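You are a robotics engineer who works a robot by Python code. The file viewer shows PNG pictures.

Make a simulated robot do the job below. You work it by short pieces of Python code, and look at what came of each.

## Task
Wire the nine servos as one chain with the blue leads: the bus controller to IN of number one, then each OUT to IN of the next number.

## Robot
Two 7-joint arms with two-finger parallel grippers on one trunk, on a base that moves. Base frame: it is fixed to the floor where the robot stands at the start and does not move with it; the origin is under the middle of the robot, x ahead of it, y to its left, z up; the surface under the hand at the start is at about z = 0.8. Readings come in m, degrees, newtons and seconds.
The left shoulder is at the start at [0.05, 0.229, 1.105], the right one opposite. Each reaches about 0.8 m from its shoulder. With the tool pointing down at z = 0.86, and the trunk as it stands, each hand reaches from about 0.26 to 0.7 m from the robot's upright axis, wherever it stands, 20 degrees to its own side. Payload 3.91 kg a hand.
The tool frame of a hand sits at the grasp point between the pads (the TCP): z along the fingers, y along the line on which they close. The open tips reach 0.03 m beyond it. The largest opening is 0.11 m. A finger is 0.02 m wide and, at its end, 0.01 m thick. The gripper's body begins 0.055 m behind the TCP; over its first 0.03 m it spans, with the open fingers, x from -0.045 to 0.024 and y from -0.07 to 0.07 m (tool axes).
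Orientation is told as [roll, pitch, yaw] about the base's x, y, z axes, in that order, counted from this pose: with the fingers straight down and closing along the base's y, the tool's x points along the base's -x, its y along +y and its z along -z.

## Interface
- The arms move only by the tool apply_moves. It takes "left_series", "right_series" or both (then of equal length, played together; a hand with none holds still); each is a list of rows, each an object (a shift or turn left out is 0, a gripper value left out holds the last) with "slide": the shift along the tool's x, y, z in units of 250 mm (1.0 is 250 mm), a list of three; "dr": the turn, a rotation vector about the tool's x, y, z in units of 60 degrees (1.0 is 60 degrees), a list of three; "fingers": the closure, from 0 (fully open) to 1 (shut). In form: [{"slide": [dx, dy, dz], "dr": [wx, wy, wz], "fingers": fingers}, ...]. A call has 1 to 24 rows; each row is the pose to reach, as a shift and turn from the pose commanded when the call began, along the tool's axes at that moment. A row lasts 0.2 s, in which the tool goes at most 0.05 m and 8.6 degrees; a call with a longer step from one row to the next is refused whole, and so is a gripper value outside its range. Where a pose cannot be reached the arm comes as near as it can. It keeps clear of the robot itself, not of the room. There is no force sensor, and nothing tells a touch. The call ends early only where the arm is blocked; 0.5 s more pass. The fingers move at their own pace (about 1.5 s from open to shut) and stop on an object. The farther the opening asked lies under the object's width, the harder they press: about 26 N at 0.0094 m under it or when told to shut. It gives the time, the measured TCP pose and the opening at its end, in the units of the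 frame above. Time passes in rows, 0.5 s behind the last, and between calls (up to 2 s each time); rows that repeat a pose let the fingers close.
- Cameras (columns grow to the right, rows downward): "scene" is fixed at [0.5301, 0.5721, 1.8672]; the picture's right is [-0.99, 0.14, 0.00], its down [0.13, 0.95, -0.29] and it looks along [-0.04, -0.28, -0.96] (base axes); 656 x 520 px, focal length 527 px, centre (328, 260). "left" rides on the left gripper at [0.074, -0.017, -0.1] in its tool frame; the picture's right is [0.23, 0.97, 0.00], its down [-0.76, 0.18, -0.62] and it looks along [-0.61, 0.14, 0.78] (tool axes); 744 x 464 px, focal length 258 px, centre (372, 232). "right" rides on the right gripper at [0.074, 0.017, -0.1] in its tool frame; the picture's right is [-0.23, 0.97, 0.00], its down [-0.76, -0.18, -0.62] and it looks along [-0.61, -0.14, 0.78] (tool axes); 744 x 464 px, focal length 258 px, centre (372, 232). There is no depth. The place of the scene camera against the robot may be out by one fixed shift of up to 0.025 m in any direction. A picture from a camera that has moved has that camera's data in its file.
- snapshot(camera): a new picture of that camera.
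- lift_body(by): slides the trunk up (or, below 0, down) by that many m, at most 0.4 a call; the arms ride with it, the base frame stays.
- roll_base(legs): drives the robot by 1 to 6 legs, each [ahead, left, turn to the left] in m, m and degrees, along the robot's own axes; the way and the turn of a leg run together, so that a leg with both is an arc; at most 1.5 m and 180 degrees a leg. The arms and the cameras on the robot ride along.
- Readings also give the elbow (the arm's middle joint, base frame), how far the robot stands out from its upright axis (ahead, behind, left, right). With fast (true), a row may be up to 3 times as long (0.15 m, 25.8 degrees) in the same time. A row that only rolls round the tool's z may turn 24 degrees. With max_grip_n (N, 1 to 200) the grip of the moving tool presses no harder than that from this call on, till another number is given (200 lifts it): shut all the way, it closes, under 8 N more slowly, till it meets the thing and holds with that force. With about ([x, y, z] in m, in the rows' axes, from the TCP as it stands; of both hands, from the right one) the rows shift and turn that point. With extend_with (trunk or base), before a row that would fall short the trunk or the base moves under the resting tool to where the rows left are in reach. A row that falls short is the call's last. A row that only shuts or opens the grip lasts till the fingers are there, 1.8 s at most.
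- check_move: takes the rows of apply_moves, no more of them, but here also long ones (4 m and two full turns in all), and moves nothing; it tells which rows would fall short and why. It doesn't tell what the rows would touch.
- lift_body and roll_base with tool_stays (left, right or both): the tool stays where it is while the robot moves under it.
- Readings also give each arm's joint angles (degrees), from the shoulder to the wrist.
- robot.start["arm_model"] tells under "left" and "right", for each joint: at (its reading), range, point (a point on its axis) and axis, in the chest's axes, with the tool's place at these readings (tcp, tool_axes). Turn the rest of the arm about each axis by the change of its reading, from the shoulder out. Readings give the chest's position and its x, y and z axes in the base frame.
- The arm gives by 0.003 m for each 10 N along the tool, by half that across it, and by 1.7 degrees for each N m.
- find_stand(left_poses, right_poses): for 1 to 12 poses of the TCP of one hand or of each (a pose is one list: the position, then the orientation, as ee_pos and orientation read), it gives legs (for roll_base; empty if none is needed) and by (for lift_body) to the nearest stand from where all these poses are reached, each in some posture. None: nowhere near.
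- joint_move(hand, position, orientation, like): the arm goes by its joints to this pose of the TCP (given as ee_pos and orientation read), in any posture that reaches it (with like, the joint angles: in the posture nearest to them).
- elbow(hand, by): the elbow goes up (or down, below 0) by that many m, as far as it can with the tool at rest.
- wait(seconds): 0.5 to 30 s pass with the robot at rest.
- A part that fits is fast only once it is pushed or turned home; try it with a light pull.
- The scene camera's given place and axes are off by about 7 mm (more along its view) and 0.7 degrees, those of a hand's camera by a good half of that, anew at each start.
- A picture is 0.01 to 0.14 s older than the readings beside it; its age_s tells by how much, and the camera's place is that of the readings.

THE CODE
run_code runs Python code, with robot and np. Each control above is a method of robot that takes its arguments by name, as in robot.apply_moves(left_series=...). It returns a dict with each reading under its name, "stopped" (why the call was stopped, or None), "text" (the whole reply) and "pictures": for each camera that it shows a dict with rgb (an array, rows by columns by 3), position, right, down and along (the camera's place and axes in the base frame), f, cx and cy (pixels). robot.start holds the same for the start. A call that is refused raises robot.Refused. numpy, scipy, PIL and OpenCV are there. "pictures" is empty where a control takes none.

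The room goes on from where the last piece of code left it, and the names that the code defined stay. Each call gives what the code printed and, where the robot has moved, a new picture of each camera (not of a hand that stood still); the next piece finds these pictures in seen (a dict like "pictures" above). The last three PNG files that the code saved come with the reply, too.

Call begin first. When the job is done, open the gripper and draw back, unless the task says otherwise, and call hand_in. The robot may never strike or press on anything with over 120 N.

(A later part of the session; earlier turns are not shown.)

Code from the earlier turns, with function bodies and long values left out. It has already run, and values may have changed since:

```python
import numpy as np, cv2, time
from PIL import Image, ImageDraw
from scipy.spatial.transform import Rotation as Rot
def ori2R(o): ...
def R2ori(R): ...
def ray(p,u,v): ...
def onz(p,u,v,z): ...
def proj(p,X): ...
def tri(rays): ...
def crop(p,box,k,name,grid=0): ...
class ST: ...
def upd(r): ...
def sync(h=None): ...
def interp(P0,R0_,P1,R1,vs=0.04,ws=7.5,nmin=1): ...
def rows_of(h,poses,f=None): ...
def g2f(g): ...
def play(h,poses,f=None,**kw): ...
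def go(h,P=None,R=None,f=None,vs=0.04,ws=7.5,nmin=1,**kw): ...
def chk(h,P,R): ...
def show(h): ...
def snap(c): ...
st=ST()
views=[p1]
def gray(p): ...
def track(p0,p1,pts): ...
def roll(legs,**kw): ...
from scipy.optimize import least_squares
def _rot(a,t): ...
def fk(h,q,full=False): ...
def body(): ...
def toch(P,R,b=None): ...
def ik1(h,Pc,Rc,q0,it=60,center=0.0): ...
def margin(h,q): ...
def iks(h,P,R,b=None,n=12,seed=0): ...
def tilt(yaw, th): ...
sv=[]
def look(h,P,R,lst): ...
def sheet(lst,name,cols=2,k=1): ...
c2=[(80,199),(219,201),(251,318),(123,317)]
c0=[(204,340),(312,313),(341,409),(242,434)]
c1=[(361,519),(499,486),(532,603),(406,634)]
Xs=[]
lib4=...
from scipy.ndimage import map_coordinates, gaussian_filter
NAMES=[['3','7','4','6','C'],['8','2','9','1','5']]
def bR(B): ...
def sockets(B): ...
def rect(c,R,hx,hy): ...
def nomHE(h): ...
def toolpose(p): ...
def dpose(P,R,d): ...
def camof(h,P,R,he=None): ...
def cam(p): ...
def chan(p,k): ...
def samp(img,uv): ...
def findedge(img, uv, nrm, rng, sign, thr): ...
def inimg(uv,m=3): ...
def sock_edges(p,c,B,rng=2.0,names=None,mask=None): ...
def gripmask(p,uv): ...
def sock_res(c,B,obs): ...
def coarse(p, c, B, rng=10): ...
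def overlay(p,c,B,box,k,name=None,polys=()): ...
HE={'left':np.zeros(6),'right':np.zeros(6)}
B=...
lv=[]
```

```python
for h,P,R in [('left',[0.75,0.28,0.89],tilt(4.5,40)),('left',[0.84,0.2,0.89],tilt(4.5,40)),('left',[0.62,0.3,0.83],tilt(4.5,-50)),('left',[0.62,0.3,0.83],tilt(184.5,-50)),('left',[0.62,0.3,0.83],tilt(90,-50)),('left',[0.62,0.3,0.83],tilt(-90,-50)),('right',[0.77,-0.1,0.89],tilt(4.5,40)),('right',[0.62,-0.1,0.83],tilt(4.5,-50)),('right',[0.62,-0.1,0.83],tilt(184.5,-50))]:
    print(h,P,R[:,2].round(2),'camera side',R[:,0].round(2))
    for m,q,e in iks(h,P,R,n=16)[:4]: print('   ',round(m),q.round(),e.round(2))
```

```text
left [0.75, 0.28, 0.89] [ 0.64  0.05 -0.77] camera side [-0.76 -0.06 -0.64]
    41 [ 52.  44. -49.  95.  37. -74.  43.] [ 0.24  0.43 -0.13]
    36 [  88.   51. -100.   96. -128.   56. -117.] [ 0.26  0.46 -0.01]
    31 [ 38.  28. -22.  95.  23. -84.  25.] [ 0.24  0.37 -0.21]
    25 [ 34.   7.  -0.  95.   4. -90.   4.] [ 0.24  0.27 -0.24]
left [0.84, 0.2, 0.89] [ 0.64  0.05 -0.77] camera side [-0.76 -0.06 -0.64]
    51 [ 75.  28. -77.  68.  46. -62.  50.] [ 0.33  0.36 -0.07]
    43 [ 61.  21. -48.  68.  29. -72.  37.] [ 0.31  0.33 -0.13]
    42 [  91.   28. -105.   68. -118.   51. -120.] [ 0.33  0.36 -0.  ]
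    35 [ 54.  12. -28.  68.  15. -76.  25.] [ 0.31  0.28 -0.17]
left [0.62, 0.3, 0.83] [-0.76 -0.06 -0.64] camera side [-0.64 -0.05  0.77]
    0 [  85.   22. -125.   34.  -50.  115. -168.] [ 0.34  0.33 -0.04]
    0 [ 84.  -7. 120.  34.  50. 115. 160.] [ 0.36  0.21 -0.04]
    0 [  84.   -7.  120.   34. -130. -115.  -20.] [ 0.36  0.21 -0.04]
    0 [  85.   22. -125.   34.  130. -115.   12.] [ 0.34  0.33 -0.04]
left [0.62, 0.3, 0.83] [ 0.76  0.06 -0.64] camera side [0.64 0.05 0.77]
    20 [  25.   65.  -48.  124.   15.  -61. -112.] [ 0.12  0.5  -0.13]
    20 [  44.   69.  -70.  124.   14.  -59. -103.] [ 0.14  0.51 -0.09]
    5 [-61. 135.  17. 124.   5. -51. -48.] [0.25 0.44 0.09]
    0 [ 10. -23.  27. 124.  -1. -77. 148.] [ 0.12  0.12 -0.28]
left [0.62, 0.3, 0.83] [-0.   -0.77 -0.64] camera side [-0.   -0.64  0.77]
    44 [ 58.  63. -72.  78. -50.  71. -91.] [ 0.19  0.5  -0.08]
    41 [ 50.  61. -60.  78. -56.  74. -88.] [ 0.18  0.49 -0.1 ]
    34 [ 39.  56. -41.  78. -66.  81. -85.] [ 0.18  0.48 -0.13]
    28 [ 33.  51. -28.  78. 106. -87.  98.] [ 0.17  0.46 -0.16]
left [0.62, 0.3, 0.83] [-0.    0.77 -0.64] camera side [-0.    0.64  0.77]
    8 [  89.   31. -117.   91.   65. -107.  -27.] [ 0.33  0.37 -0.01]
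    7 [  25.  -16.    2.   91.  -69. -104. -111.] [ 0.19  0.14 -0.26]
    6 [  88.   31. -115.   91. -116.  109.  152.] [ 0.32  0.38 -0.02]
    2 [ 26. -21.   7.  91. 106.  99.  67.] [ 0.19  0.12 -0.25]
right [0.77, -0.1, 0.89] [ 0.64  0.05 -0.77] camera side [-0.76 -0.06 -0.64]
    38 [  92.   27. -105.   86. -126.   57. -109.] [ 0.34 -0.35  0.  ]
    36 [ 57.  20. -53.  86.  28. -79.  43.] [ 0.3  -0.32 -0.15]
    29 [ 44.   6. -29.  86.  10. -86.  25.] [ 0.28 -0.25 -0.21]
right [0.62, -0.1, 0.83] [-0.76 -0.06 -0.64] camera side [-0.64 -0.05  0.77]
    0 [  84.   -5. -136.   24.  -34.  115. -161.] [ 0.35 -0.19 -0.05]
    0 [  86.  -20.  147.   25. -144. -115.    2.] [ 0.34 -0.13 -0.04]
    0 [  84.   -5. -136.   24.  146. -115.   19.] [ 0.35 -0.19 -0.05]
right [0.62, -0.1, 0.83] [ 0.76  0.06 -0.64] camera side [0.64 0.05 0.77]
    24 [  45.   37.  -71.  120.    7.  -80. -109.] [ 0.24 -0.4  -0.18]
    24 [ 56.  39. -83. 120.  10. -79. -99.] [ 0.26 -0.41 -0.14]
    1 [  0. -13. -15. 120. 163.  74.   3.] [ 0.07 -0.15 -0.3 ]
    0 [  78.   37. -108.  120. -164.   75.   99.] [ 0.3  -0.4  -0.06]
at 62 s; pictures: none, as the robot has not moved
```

```python
def jm(h,P,R,like=None):
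    R=ori2R(R) if np.ndim(R)==1 else R
    kw={} if like is None else dict(like=[float(x) for x in like])
    r=upd(robot.joint_move(hand=h,position=[float(x) for x in P],orientation=[float(x) for x in R2ori(R)],**kw)); st.cmd[h]=(np.array(P,float),R.copy()); show(h); return r
go('left',[0.65,0.33,1.10],tilt(0,15))
try:
    r=jm('left',[0.62,0.34,1.08],tilt(4.5,25),[80,45,-80,95,65,-75,50]); print(r['text'])
except robot.Refused as e: print(e)
go('right',[0.62,-0.22,1.10],tilt(0,20))
try:
    r=jm('right',[0.62,-0.22,1.08],tilt(4.5,25),[80,35,-80,95,65,-75,50])
except robot.Refused as e: print(e)
```

```text
left P [0.6204 0.3387 1.0805] ori [  0.2 -25.3   4.6] err mm [ 0.4 -1.3  0.5] deg [ 0.2  -0.28  0.18] gap 0.11 q [90.1, 67.2, -62.7, 109.7, 80.8, -98.1, 43.6]
time: 69.0
left_ee_pos: [0.6204, 0.3387, 1.0805]
left_orientation: [0.2, -25.3, 4.6]
left_finger_gap: 0.11
left_joint angles: [90.1, 67.2, -62.7, 109.7, 80.8, -98.1, 43.6]
left_elbow: [0.3344, 0.5076, 1.1185]
right_ee_pos: [0.5998, -0.2506, 1.0531]
right_orientation: [0.2, -10.0, -0.1]
right_finger_gap: 0.1099
right_joint angles: [103.8, 56.2, -83.1, 108.4, -84.7, 98.7, -127.0]
right_elbow: [0.3833, -0.4757, 1.1594]
trunk travel left (down, up): [-0.324, 0.179]
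robot x, y, heading: [0.1454, 0.0036, -0.0]
stands out: [0.499, 0.295, 0.576, 0.54]
chest position: [0.1485, 0.0002, 1.1125]
chest axes: [[1.0, 0.0024, -0.0007], [-0.0024, 1.0, 0.0], [0.0007, 0.0, 1.0]]
right P [ 0.6209 -0.2203  1.0797] ori [  0.1 -24.9   4.3] err mm [ 0.9 -0.3 -0.3] deg [ 0.08  0.11 -0.16] gap 0.1099 q [103.8, 54.4, -79.0, 113.0, 85.8, -92.7, 54.0]
at 75 s; pictures: scene, right, left
```

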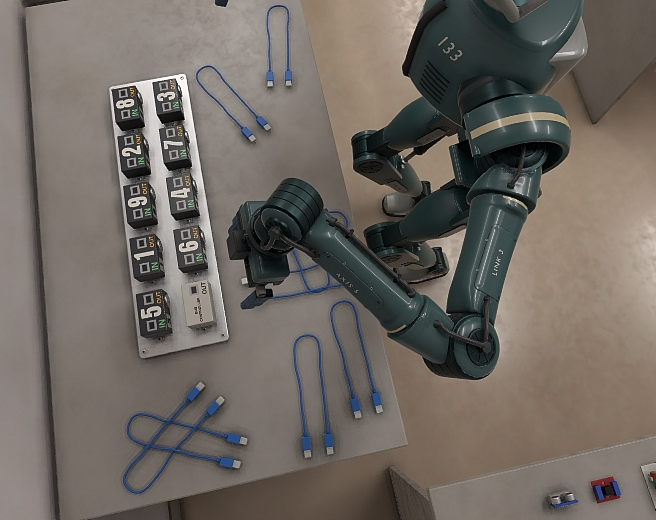

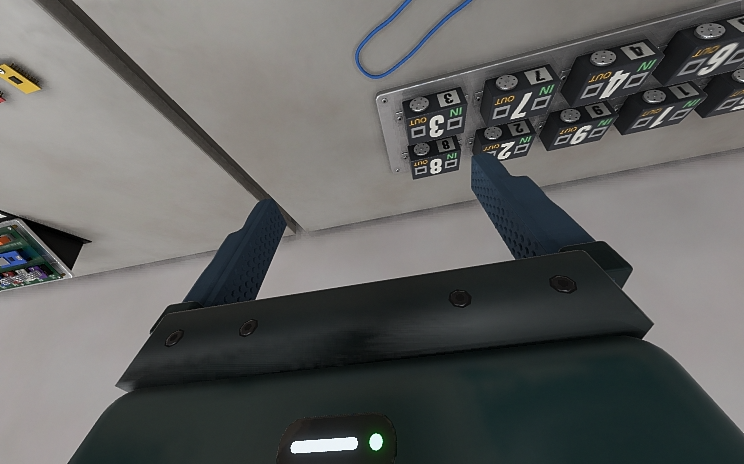

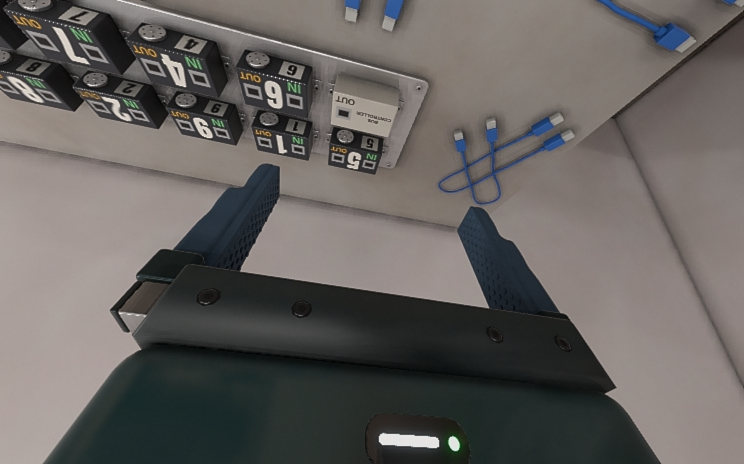

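```python
for P,R in [([0.77,0.30,0.93],tilt(4,10)),([0.78,0.25,0.92],tilt(-20,10)),([0.83,0.22,0.92],tilt(4,40)),([0.74,0.15,0.91],tilt(4,35)),([0.74,0.20,0.97],tilt(35,5)),([0.75,0.25,0.96],tilt(70,10)),([0.72,0.3,0.94],tilt(0,-10)),([0.76,0.25,0.95],tilt(-70,10)),([0.74,0.25,0.97],tilt(-110,0))]:
    t=chk('left',P,R); print(t[:120])
    if 'every row' in t: look('left',P,R,lv)
tv=[]
for P,R in [([0.72,0.50,0.97],tilt(0,-5)),([0.56,0.52,0.97],tilt(0,-15)),([0.58,0.38,0.97],tilt(0,-15)),([0.60,0.24,0.97],tilt(0,-15))]:
    t=chk('left',P,R); print(t[:120])
    if 'every row' in t: look('left',P,R,tv)
sheet(tv,'b.png',cols=2,k=1)
sheet(lv[3:],'a.png',cols=3,k=0.75)
```

```text
every row is in reach
left P [0.7697 0.297  0.9325] ori [  0.3 -10.2   4.2] err mm [-0.3 -3.   2.5] deg [ 0.31 -0.18  0.25] gap 0.11 q [81.6, 36.2, -71.4, 62.7, 72.6, -89.9, 28.0]
every row is in reach
left P [0.7805 0.2494 0.9199] ori [ -0.  -10.  -20.1] err mm [ 0.5 -0.6 -0.1] deg [-0.  -0.  -0.1] gap 0.11 q [82.5, 31.0, -74.1, 58.4, 77.1, -86.8, 5.6]
every row is in reach
left P [0.8312 0.2195 0.9217] ori [  0.2 -40.1   3.9] err mm [ 1.2 -0.5  1.7] deg [ 0.16 -0.09  0.03] gap 0.11 q [76.6, 32.9, -74.7, 73.6, 48.2, -65.5, 48.0]
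every row is in reach
left P [0.7407 0.1498 0.9072] ori [  0.1 -35.1   4.2] err mm [ 0.7 -0.2 -2.8] deg [ 0.09 -0.09  0.26] gap 0.11 q [73.2, 33.5, -75.8, 94.0, 45.2, -79.2, 63.5]
every row is in reach
left P [0.7384 0.2002 0.969 ] ori [ 0.  -4.8 34.9] err mm [-1.6  0.2 -1. ] deg [-0.11  0.16 -0.1 ] gap 0.11 q [83.6, 26.3, -67.2, 66.8, 71.6, -104.3, 70.9]
every row is in reach
left P [0.7495 0.2495 0.9597] ori [  0.2 -10.2  69.9] err mm [-0.5 -0.5 -0.3] deg [ 0.26  0.12 -0.06] gap 0.11 q [84.2, 27.7, -69.1, 62.6, 66.6, -105.6, 99.5]
every row is in reach
left P [0.7203 0.3011 0.9416] ori [0.  9.8 0.1] err mm [0.3 1.1 1.6] deg [ 0.  -0.2  0.1] gap 0.11 q [82.3, 32.6, -68.5, 54.8, 78.0, -109.5, 20.5]
every row is in reach
left P [0.7604 0.2493 0.9494] ori [  0.   -9.8 -70.1] err mm [ 0.4 -0.7 -0.6] deg [ 0.19  0.07 -0.1 ] gap 0.11 q [81.3, 31.6, -65.8, 58.1, 80.1, -95.5, -46.0]
every row is in reach
left P [0.7414 0.2498 0.9694] ori [  -0.2    0.1 -109.9] err mm [ 1.4 -0.2 -0.6] deg [0.16 0.15 0.1 ] gap 0.11 q [85.1, 30.4, -69.9, 60.9, 77.4, -103.4, -81.7]
every row is in reach
left P [0.7216 0.5017 0.97  ] ori [-0.1  4.8 -0.1] err mm [1.6 1.7 0. ] deg [-0.1  -0.2  -0.09] gap 0.11 q [91.5, 36.7, -69.5, 21.8, 69.2, -103.7, -16.6]
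every row is in reach
left P [0.5607 0.5197 0.9688] ori [ 0.1 14.9 -0.2] err mm [ 0.7 -0.3 -1.2] deg [ 0.1  -0.1  -0.23] gap 0.11 q [81.3, 71.7, -70.3, 76.3, 85.3, -115.4, 3.5]
every row is in reach
left P [0.5802 0.3826 0.9686] ori [ 0.2 14.9 -0.2] err mm [ 0.2  2.6 -1.4] deg [ 0.19 -0.1  -0.25] gap 0.11 q [86.3, 63.0, -77.7, 90.2, 95.4, -112.4, 28.5]
every row is in reach
left P [0.6    0.24   0.9705] ori [ 0.2 14.9 -0.2] err mm [0.  0.  0.5] deg [ 0.19 -0.1  -0.25] gap 0.11 q [94.1, 46.3, -88.1, 92.2, 104.0, -105.2, 47.6]
at 105 s; pictures: scene, left, b.png, a.png
```

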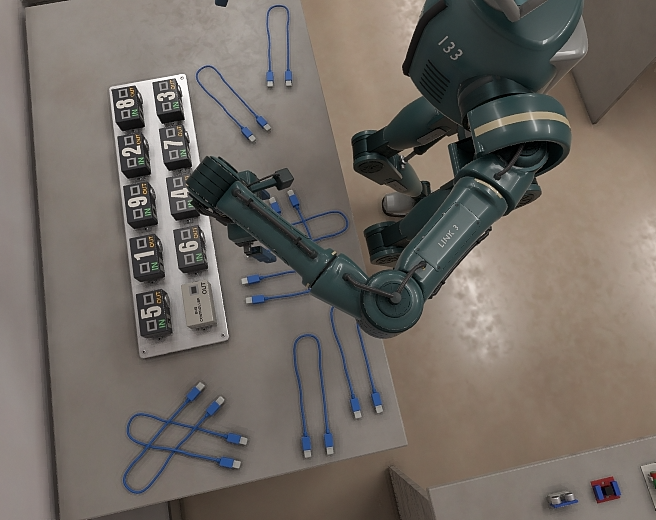

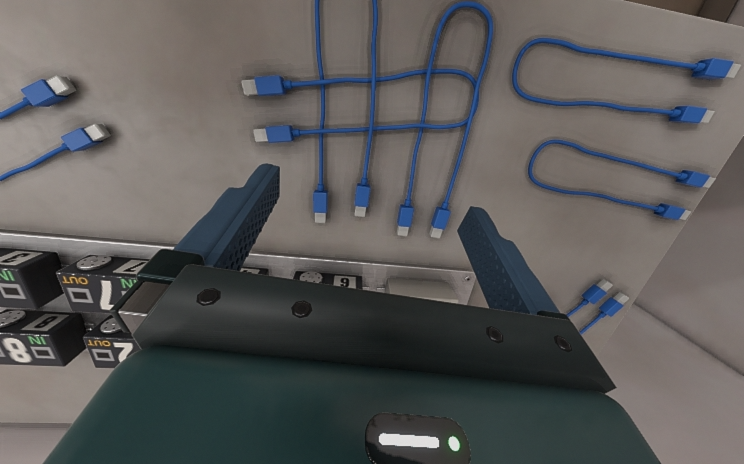

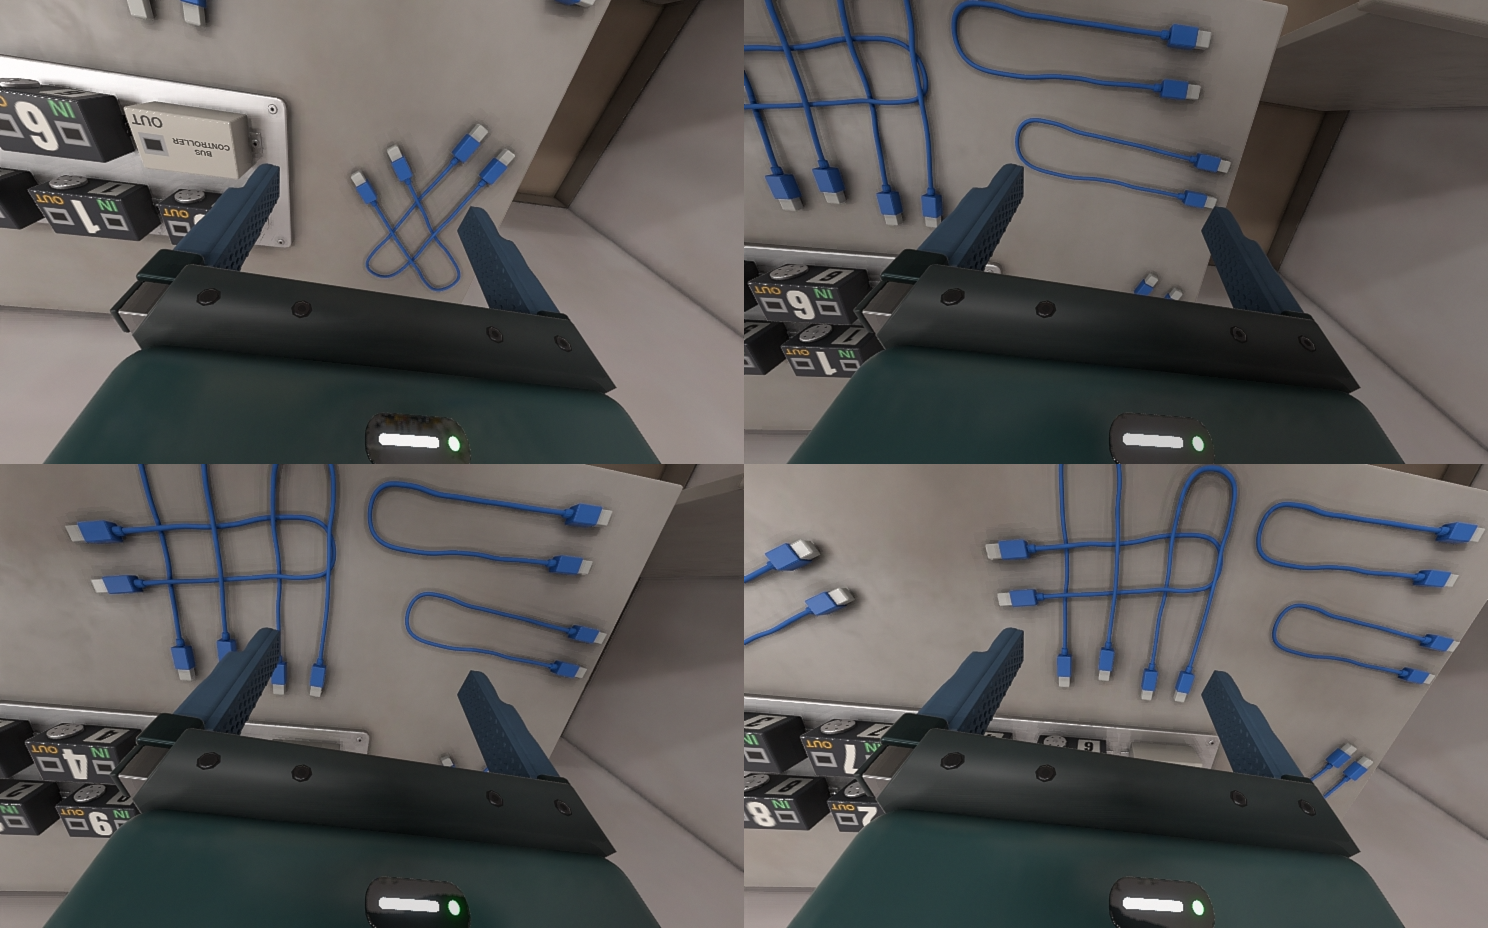

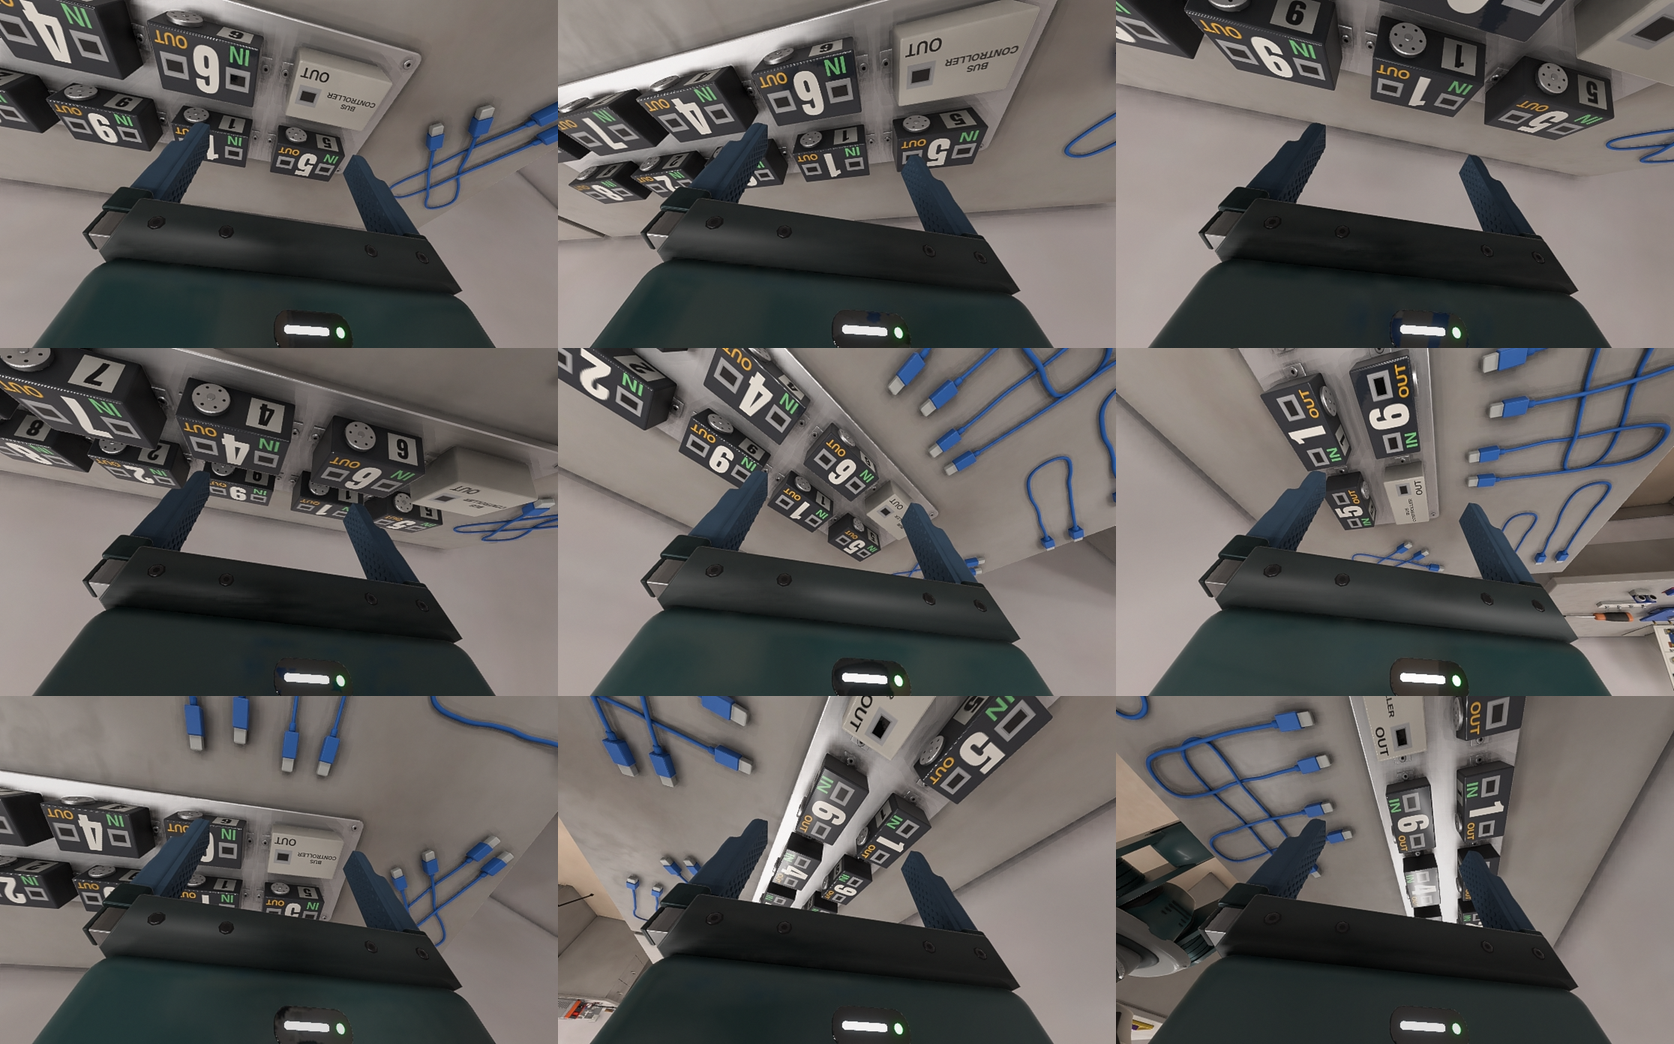

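```python
go('left',[0.60,0.42,1.05],tilt(0,10))
for P,R in [([0.75,-0.08,0.96],tilt(-60,10)),([0.75,0.0,0.96],tilt(50,10)),([0.75,-0.05,0.96],tilt(90,5)),([0.72,0.05,0.92],tilt(4,30)),([0.75,-0.1,0.90],tilt(4,40))]:
    t=chk('right',P,R); print(t[:120])
    if 'every row' in t: look('right',P,R,sv)
for P,R in [([0.60,-0.2,0.97],tilt(0,-10)),([0.62,-0.05,0.97],tilt(0,-10))]:
    t=chk('right',P,R); print(t[:120])
    if 'every row' in t: look('right',P,R,tv)
lib5=r'''
def fitview(p,B,sig=(0.6,0.15),verbose=False,rng0=10,names=None,mask=None):
    h=p['hand']; P0,R0_=toolpose(p); d=np.zeros(6)
    c=camof(h,P0,R0_); sc,dx,dy=coarse(p,c,B,rng0) if rng0 else (0,0,0)
    c2=dict(c); c2['cx']=c['cx']+dx; c2['cy']=c['cy']+dy
    w=np.r_[[1/sig[0]]*3,[1/sig[1]]*3]
    for it,rng in enumerate([2.0,1.5,1.2]):
        obs=sock_edges(p,c2,B,rng,names,mask)
        if len(obs)<8: return None
        f=lambda d:np.r_[np.arcsinh(sock_res(camof(h,*dpose(P0,R0_,d)),B,obs)/0.3)*0.3/0.45,d*w]
        sol=least_squares(f,d); d=sol.x; c2=camof(h,*dpose(P0,R0_,d))
    r=sock_res(c2,B,obs); p['fit']=dpose(P0,R0_,d); p['obs']=obs; p['d']=d
    p['cov']=np.linalg.inv(sol.jac.T@sol.jac)
    if verbose: print(h,'n',len(obs),'rms',r.std().round(2),'d',d.round(2),'shift',dx,dy,'sd',np.sqrt(np.diag(p['cov']))[:3].round(2))
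    return d
'''
open('lib5.py','w').write(lib5); exec(lib5)
allv=sv+lv
for p in allv: fitview(p,B,sig=(3,0.5),verbose=True)
```

```text
every row is in reach
right P [ 0.75   -0.0812  0.9595] ori [ -0.2 -10.  -59.9] err mm [ 0.  -1.2 -0.5] deg [-0.1   0.17  0.07] gap 0.1099 q [92.4, 7.7, -87.0, 52.5, 80.2, -96.9, 103.9]
every row is in reach
right P [0.7517 0.0001 0.9608] ori [ -0. -10.  50.] err mm [1.7 0.1 0.8] deg [ 0. -0. -0.] gap 0.1099 q [90.2, 3.6, -81.9, 50.1, 85.6, -86.4, -3.6]
every row is in reach
right P [ 0.7511 -0.0495  0.9598] ori [ 0.2 -5.2 89.9] err mm [ 1.1  0.5 -0.2] deg [ 0.2   0.2  -0.08] gap 0.1099 q [90.1, 6.5, -81.0, 46.5, 88.0, -93.4, -49.7]
every row is in reach
right P [0.7196 0.0509 0.9172] ori [  0.2 -30.2   3.8] err mm [-0.4  0.9 -2.8] deg [ 0.19 -0.19 -0.1 ] gap 0.1099 q [84.0, 4.5, -86.4, 75.7, 55.6, -80.0, 69.3]
every row is in reach
right P [ 0.7489 -0.0985  0.9   ] ori [ -0.1 -39.9   4.1] err mm [-1.1  1.5  0. ] deg [-0.08  0.09  0.04] gap 0.1099 q [79.9, 29.7, -87.9, 92.6, 45.0, -68.8, 66.9]
every row is in reach
right P [ 0.6012 -0.1974  0.9692] ori [0.  9.8 0.1] err mm [ 1.2  2.6 -0.8] deg [ 0.  -0.2  0.1] gap 0.1099 q [87.4, 42.6, -79.2, 96.1, 97.3, -105.0, 55.1]
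every row is in reach
right P [ 0.6195 -0.0509  0.9705] ori [-0.   9.9  0.1] err mm [-0.5 -0.9  0.5] deg [ 0.  -0.1  0.1] gap 0.1099 q [89.7, 18.4, -82.6, 81.6, 97.6, -101.6, 64.7]
right n 383 rms 0.41 d [ 0.05 -0.88 -0.04  0.21 -0.03  0.03] shift 1 0 sd [0.12 0.08 0.14]
right n 285 rms 0.44 d [-0.42 -0.51  0.23  0.23 -0.11 -0.  ] shift -1 0 sd [0.11 0.08 0.14]
right n 400 rms 0.38 d [ 0.6  -0.01  0.75  0.2  -0.01  0.09] shift -1 -1 sd [0.1  0.07 0.11]
right n 342 rms 0.47 d [ 0.65  0.24  1.69  0.08 -0.08  0.1 ] shift -1 -3 sd [0.07 0.09 0.07]
right n 406 rms 0.33 d [ 0.86 -0.37  1.07  0.13 -0.11  0.09] shift 0 -2 sd [0.06 0.08 0.07]
right n 164 rms 0.37 d [ 0.11 -1.69  0.9   0.07 -0.07  0.07] shift 2 -2 sd [0.34 0.44 0.15]
right n 338 rms 0.33 d [-0.52  0.16 -0.1   0.1  -0.07  0.08] shift 0 0 sd [0.2  0.2  0.22]
right n 310 rms 0.33 d [ 0.38 -0.08  0.67  0.2  -0.09  0.18] shift -1 -1 sd [0.17 0.16 0.15]
right n 338 rms 0.32 d [ 0.45 -1.63  0.13  0.12 -0.09  0.15] shift 0 -1 sd [0.12 0.13 0.16]
right n 199 rms 0.35 d [-0.37 -1.92 -0.54 -0.04 -0.13  0.03] shift 1 -1 sd [0.23 0.24 0.28]
right n 397 rms 0.34 d [-0.83  1.56  0.03  0.14  0.16  0.04] shift -3 0 sd [0.13 0.15 0.12]
right n 287 rms 0.34 d [-2.69  0.53 -0.27  0.02  0.29  0.05] shift -4 1 sd [0.21 0.16 0.23]
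right n 424 rms 0.32 d [0.68 0.52 1.27 0.1  0.03 0.12] shift -2 -1 sd [0.1  0.12 0.08]
right n 344 rms 0.34 d [ 0.43  0.25  1.42 -0.    0.01  0.05] shift 0 -2 sd [0.17 0.1  0.09]
left n 247 rms 0.31 d [-4.54 -3.65  1.69  0.01  0.25 -0.24] shift 4 6 sd [0.42 0.29 0.38]
left n 137 rms 0.39 d [-1.23 -5.91  0.24 -0.    0.29 -0.17] shift 3 6 sd [0.43 0.32 0.35]
left n 338 rms 0.36 d [-5.92 -0.11  0.99  0.11  0.02 -0.17] shift 2 4 sd [0.14 0.13 0.14]
left n 399 rms 0.38 d [-4.32 -4.61  1.53 -0.01  0.13 -0.31] shift 8 5 sd [0.11 0.08 0.11]
left n 405 rms 0.36 d [-6.23 -1.97  0.38  0.14  0.1  -0.23] shift 5 6 sd [0.1  0.06 0.09]
left n 309 rms 0.39 d [-3.93 -4.81 -0.86  0.07  0.09 -0.2 ] shift 6 7 sd [0.09 0.1  0.04]
left n 458 rms 0.34 d [-4.23 -4.22 -0.21  0.1   0.13 -0.27] shift 5 4 sd [0.09 0.08 0.06]
left n 349 rms 0.32 d [-1.84 -5.57  1.45 -0.02  0.1  -0.33] shift 3 4 sd [0.19 0.13 0.18]
left n 222 rms 0.35 d [ 1.48 -5.85  1.64 -0.14  0.12 -0.24] shift 5 7 sd [0.3  0.19 0.31]
left n 145 rms 0.34 d [-4.09 -4.12  2.05 -0.    0.32 -0.26] shift 6 5 sd [0.73 0.2  0.53]
left n 323 rms 0.35 d [-6.13  2.77  1.21  0.15 -0.03 -0.17] shift 3 4 sd [0.19 0.13 0.14]
left n 240 rms 0.35 d [-2.76  5.47  1.85  0.04 -0.02 -0.33] shift 2 4 sd [0.37 0.26 0.29]
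at 125 s; pictures: scene, right, left
```

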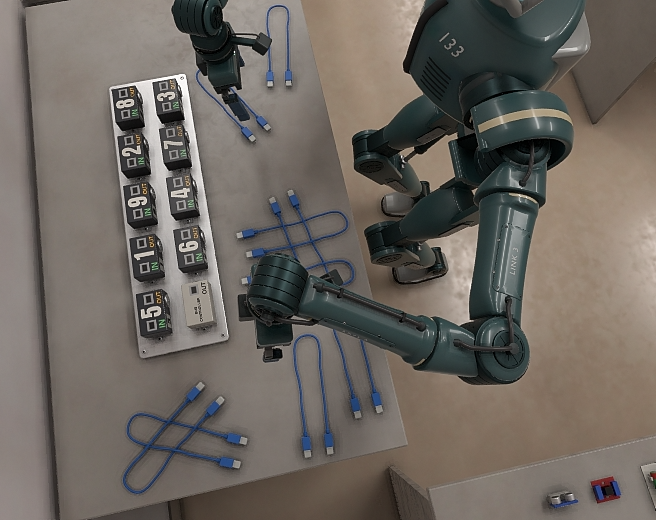

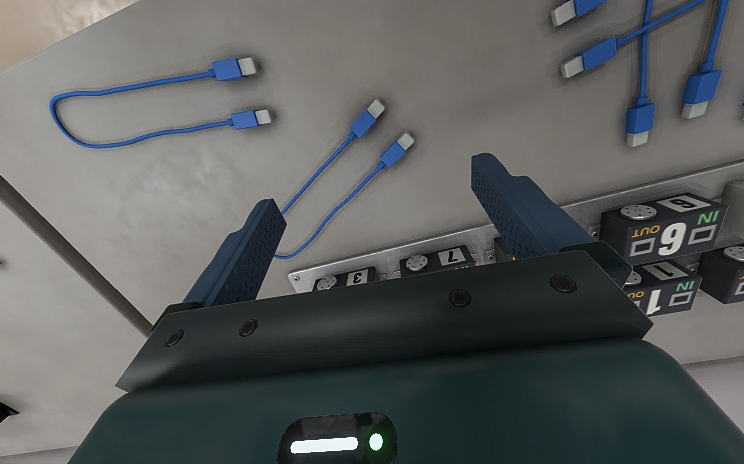

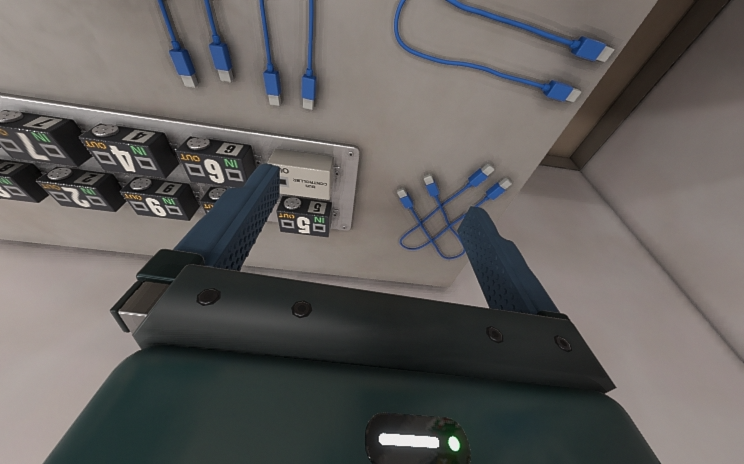

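```python
from scipy.sparse import lil_matrix
keys=['x','y','z','yaw','row','pitch','io','ox','oy','ix','iy','cx','cy','cz','bias']
scl=np.array([1e-3]*3+[1]+[1e-3]*10+[1])
def BA(allv,B):
    n=len(allv); T=[toolpose(p) for p in allv]; nk=len(keys)
    x0=np.r_[np.array([B[k] for k in keys])/scl,HE['left'],HE['right'],np.zeros(6*n)]
    w=np.r_[[1/0.5]*3,[1/0.12]*3]
    def un(x): return dict(zip(keys,x[:nk]*scl)),{'left':x[nk:nk+6],'right':x[nk+6:nk+12]},x[nk+12:].reshape(n,6)
    def f(x):
        b,he,D=un(x); out=[]
        for p,t,d in zip(allv,T,D):
            out+= [np.arcsinh(sock_res(camof(p['hand'],*dpose(*t,d),he[p['hand']]),b,p['obs'])/0.2)*0.2/0.35,d*w]
        out.append(x[nk:nk+12]/np.tile([4,4,4,.4,.4,.4],2))
        return np.concatenate(out)
    m=sum(len(p['obs'])+6 for p in allv)+12
    def jac(x):
        f0=f(x); J=np.zeros((m,len(x))); e=1e-4
        for j in range(nk+12):
            y=x.copy(); y[j]+=e; J[:,j]=(f(y)-f0)/e
        for j in range(6):
            y=x.copy(); y[nk+12+j::6]+=e; g=(f(y)-f0)/e; a=0
            for i,p in enumerate(allv):
                b=a+len(p['obs'])+6; J[a:b,nk+12+6*i+j]=g[a:b]; a=b
        return J
    sol=least_squares(f,x0,jac,max_nfev=15); b,he,D=un(sol.x); sd=np.sqrt(np.diag(np.linalg.inv(sol.jac.T@sol.jac)))
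    for p,t,d in zip(allv,T,D): p['fit']=dpose(*t,d); p['d']=d
    return b,he,D,sd
for it in range(2):
    B,he,D,sd=BA(allv,B); HE.update(he)
    for p in allv: p.pop('_gm',None); p['obs']=sock_edges(p,cam(p),B,1.2)
print({k:round(float(v),5) for k,v in B.items()}); print(HE); print(sd[:27].round(2)); print(D.std(0))
print([sock_res(cam(p),B,p['obs']).std().round(2) for p in allv])
print(D.round(2))
SK=sockets(B); print(SK)
overlay(lv[4],cam(lv[4]),B,(330,10,660,220),5,'a.png')
```

```text
{'x': 0.79187, 'y': -0.14812, 'z': 0.84601, 'yaw': 4.82193, 'row': 0.08789, 'pitch': 0.11581, 'io': 0.05188, 'ox': 0.00921, 'oy': 0.01012, 'ix': 0.00445, 'iy': 0.00644, 'cx': 3e-05, 'cy': 8e-05, 'cz': 0.00028, 'bias': -0.03462}
{'left': array([ 3.9804, -3.756 , -0.4234, -0.0498,  0.1274,  0.0435]), 'right': array([-1.6365, -0.1621,  1.8998, -0.2284, -0.0485, -0.2328])}
[0.26 0.3  0.46 0.04 0.08 0.1  0.05 0.02 0.02 0.01 0.01 0.05 0.04 0.08 0.01 0.24 0.23 0.44 0.04 0.04 0.05 0.26 0.25 0.43 0.04 0.04 0.05]
[0.2859 0.3467 0.3547 0.0372 0.043  0.0378]
[np.float64(0.23), np.float64(0.24), np.float64(0.2), np.float64(0.29), np.float64(0.23), np.float64(0.16), np.float64(0.21), np.float64(0.23), np.float64(0.15), np.float64(0.17), np.float64(0.16), np.float64(0.16), np.float64(0.22), np.float64(0.25), np.float64(0.16), np.float64(0.15), np.float64(0.16), np.float64(0.19), np.float64(0.18), np.float64(0.27), np.float64(0.22), np.float64(0.14), np.float64(0.16), np.float64(0.16), np.float64(0.15), np.float64(0.18)]
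[[ 0.37 -0.53  0.19 -0.03 -0.03  0.01]
 [ 0.08 -0.16  0.38  0.03 -0.04 -0.02]
 [ 0.58 -0.26  0.52  0.03 -0.06  0.02]
 [ 0.05  0.57  0.39  0.05 -0.06  0.01]
 [ 0.3  -0.89  0.08  0.05  0.1  -0.  ]
 [-0.42  0.04 -0.14  0.03  0.01 -0.04]
 [-0.45  0.29 -0.27 -0.07 -0.02  0.04]
 [-0.07  0.    0.06  0.08 -0.04  0.07]
 [ 0.16 -0.14 -0.35 -0.03 -0.02  0.05]
 [ 0.05  0.08 -0.7  -0.01  0.03  0.02]
 [-0.08  0.29 -0.19  0.01  0.02  0.01]
 [-0.41 -0.52 -0.36 -0.03  0.03  0.  ]
 [-0.15  0.3   0.37  0.01  0.04  0.02]
 [ 0.14  0.35  0.16 -0.03  0.03 -0.05]
 [-0.15  0.33  0.23 -0.01  0.04  0.03]
 [-0.4  -0.05  0.02  0.    0.06  0.01]
 [ 0.42  0.4   0.43 -0.01 -0.07  0.07]
 [ 0.17 -0.35  0.33 -0.05 -0.01 -0.04]
 [-0.24  0.4  -0.84  0.05  0.    0.02]
 [ 0.01 -0.17  0.19 -0.01  0.02  0.04]
 [ 0.33  0.16  0.42  0.05 -0.01 -0.06]
 [ 0.35  0.19 -0.25  0.04 -0.08 -0.05]
 [ 0.05 -0.2   0.29 -0.03 -0.01 -0.02]
 [ 0.13 -0.39 -0.4   0.05  0.01  0.04]
 [-0.45  0.29 -0.21 -0.03 -0.05  0.06]
 [-0.16  0.2  -0.08  0.    0.03 -0.03]]
{'3o': array([ 0.7919, -0.1481,  0.846 ]), '3i': array([ 0.7875, -0.0964,  0.846 ]), '7o': array([ 0.7821, -0.0327,  0.846 ]), '7i': array([0.7778, 0.019 , 0.846 ]), '4o': array([0.7724, 0.0827, 0.846 ]), '4i': array([0.768 , 0.1344, 0.846 ]), '6o': array([0.7627, 0.1981, 0.846 ]), '6i': array([0.7583, 0.2498, 0.846 ]), 'Co': array([0.753 , 0.3135, 0.8463]), '8o': array([ 0.8794, -0.1407,  0.846 ]), '8i': array([ 0.8751, -0.089 ,  0.846 ]), '2o': array([ 0.8697, -0.0253,  0.846 ]), '2i': array([0.8653, 0.0264, 0.846 ]), '9o': array([0.86  , 0.0901, 0.846 ]), '9i': array([0.8556, 0.1418, 0.846 ]), '1o': array([0.8502, 0.2055, 0.846 ]), '1i': array([0.8459, 0.2572, 0.846 ]), '5o': array([0.8405, 0.3209, 0.846 ]), '5i': array([0.8361, 0.3726, 0.846 ])}
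at 125 s; pictures: a.png
```

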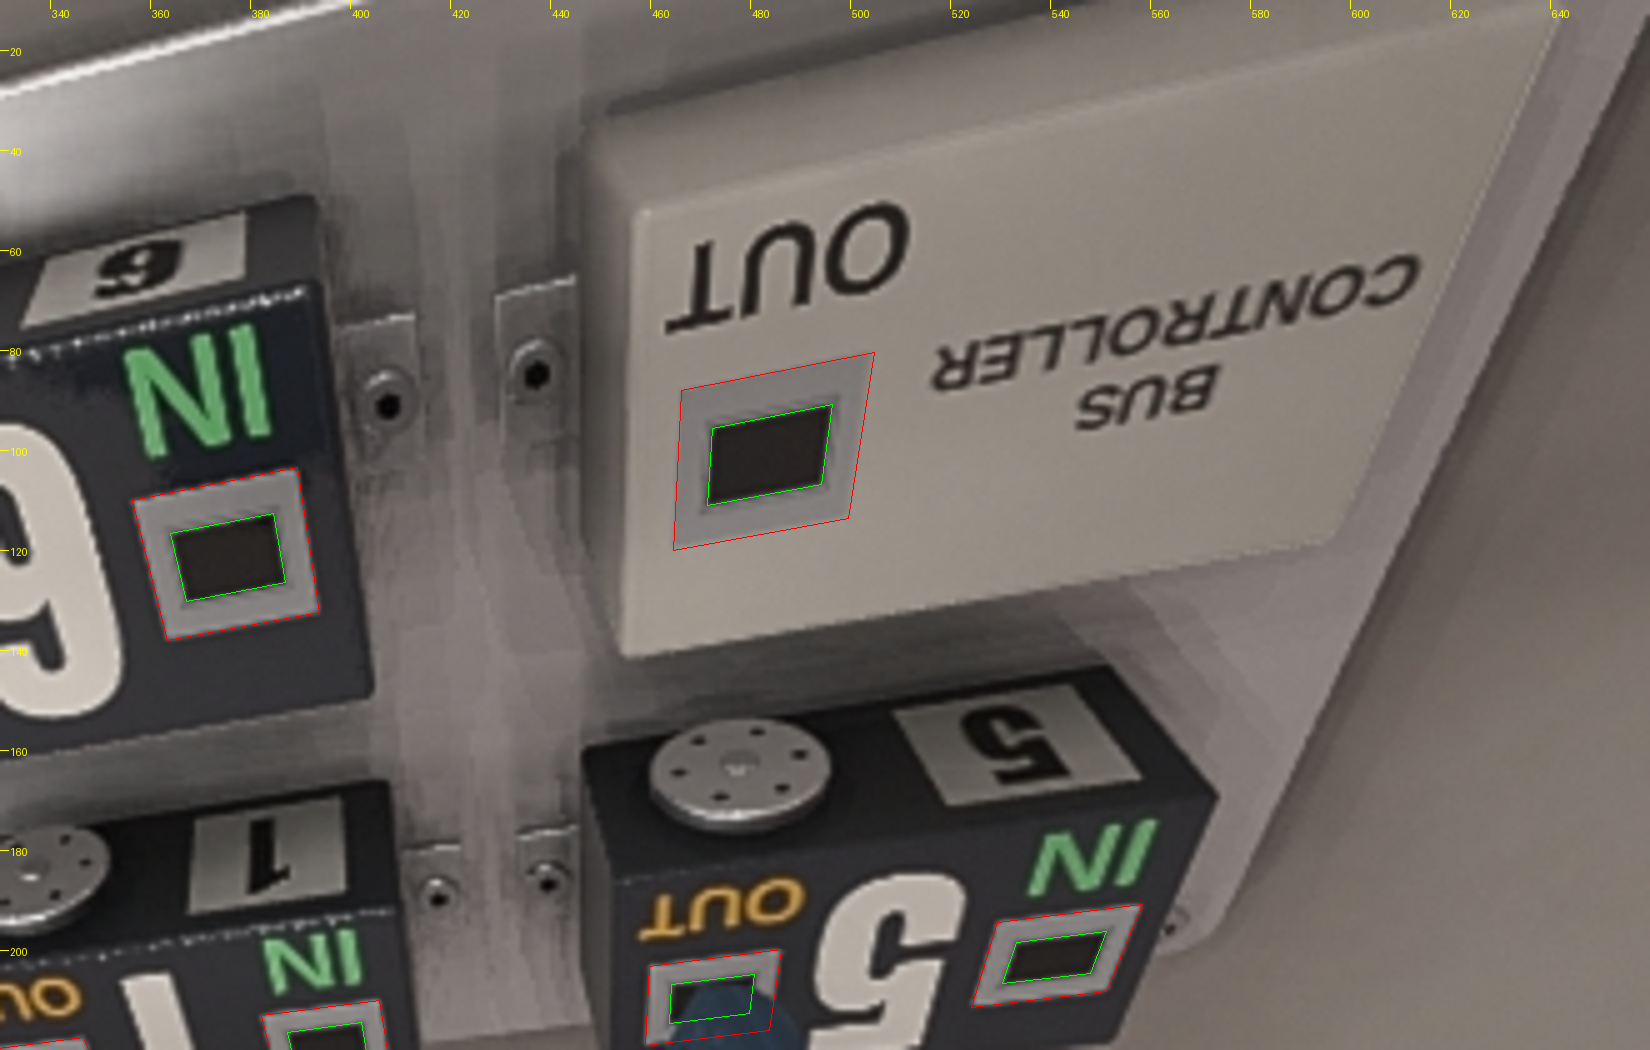

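```python
import pickle
def save(): pickle.dump(dict(B=B,HE=HE),open('cal.pkl','wb'))
save()
for p in tv+views:
    d=fitview(p,B,verbose=True,rng0=3) if p in [] else None
pa=views[0]; pb=tv[-1]; pc=views[2]
crop(pb,(340,85,430,180),11,'a.png',grid=10)
crop(pb,(610,30,744,160),9,'b.png',grid=10)
crop(tv[3],(290,170,470,250),8,'c.png',grid=10)
```

```text
at 125 s; pictures: a.png, b.png, c.png
```

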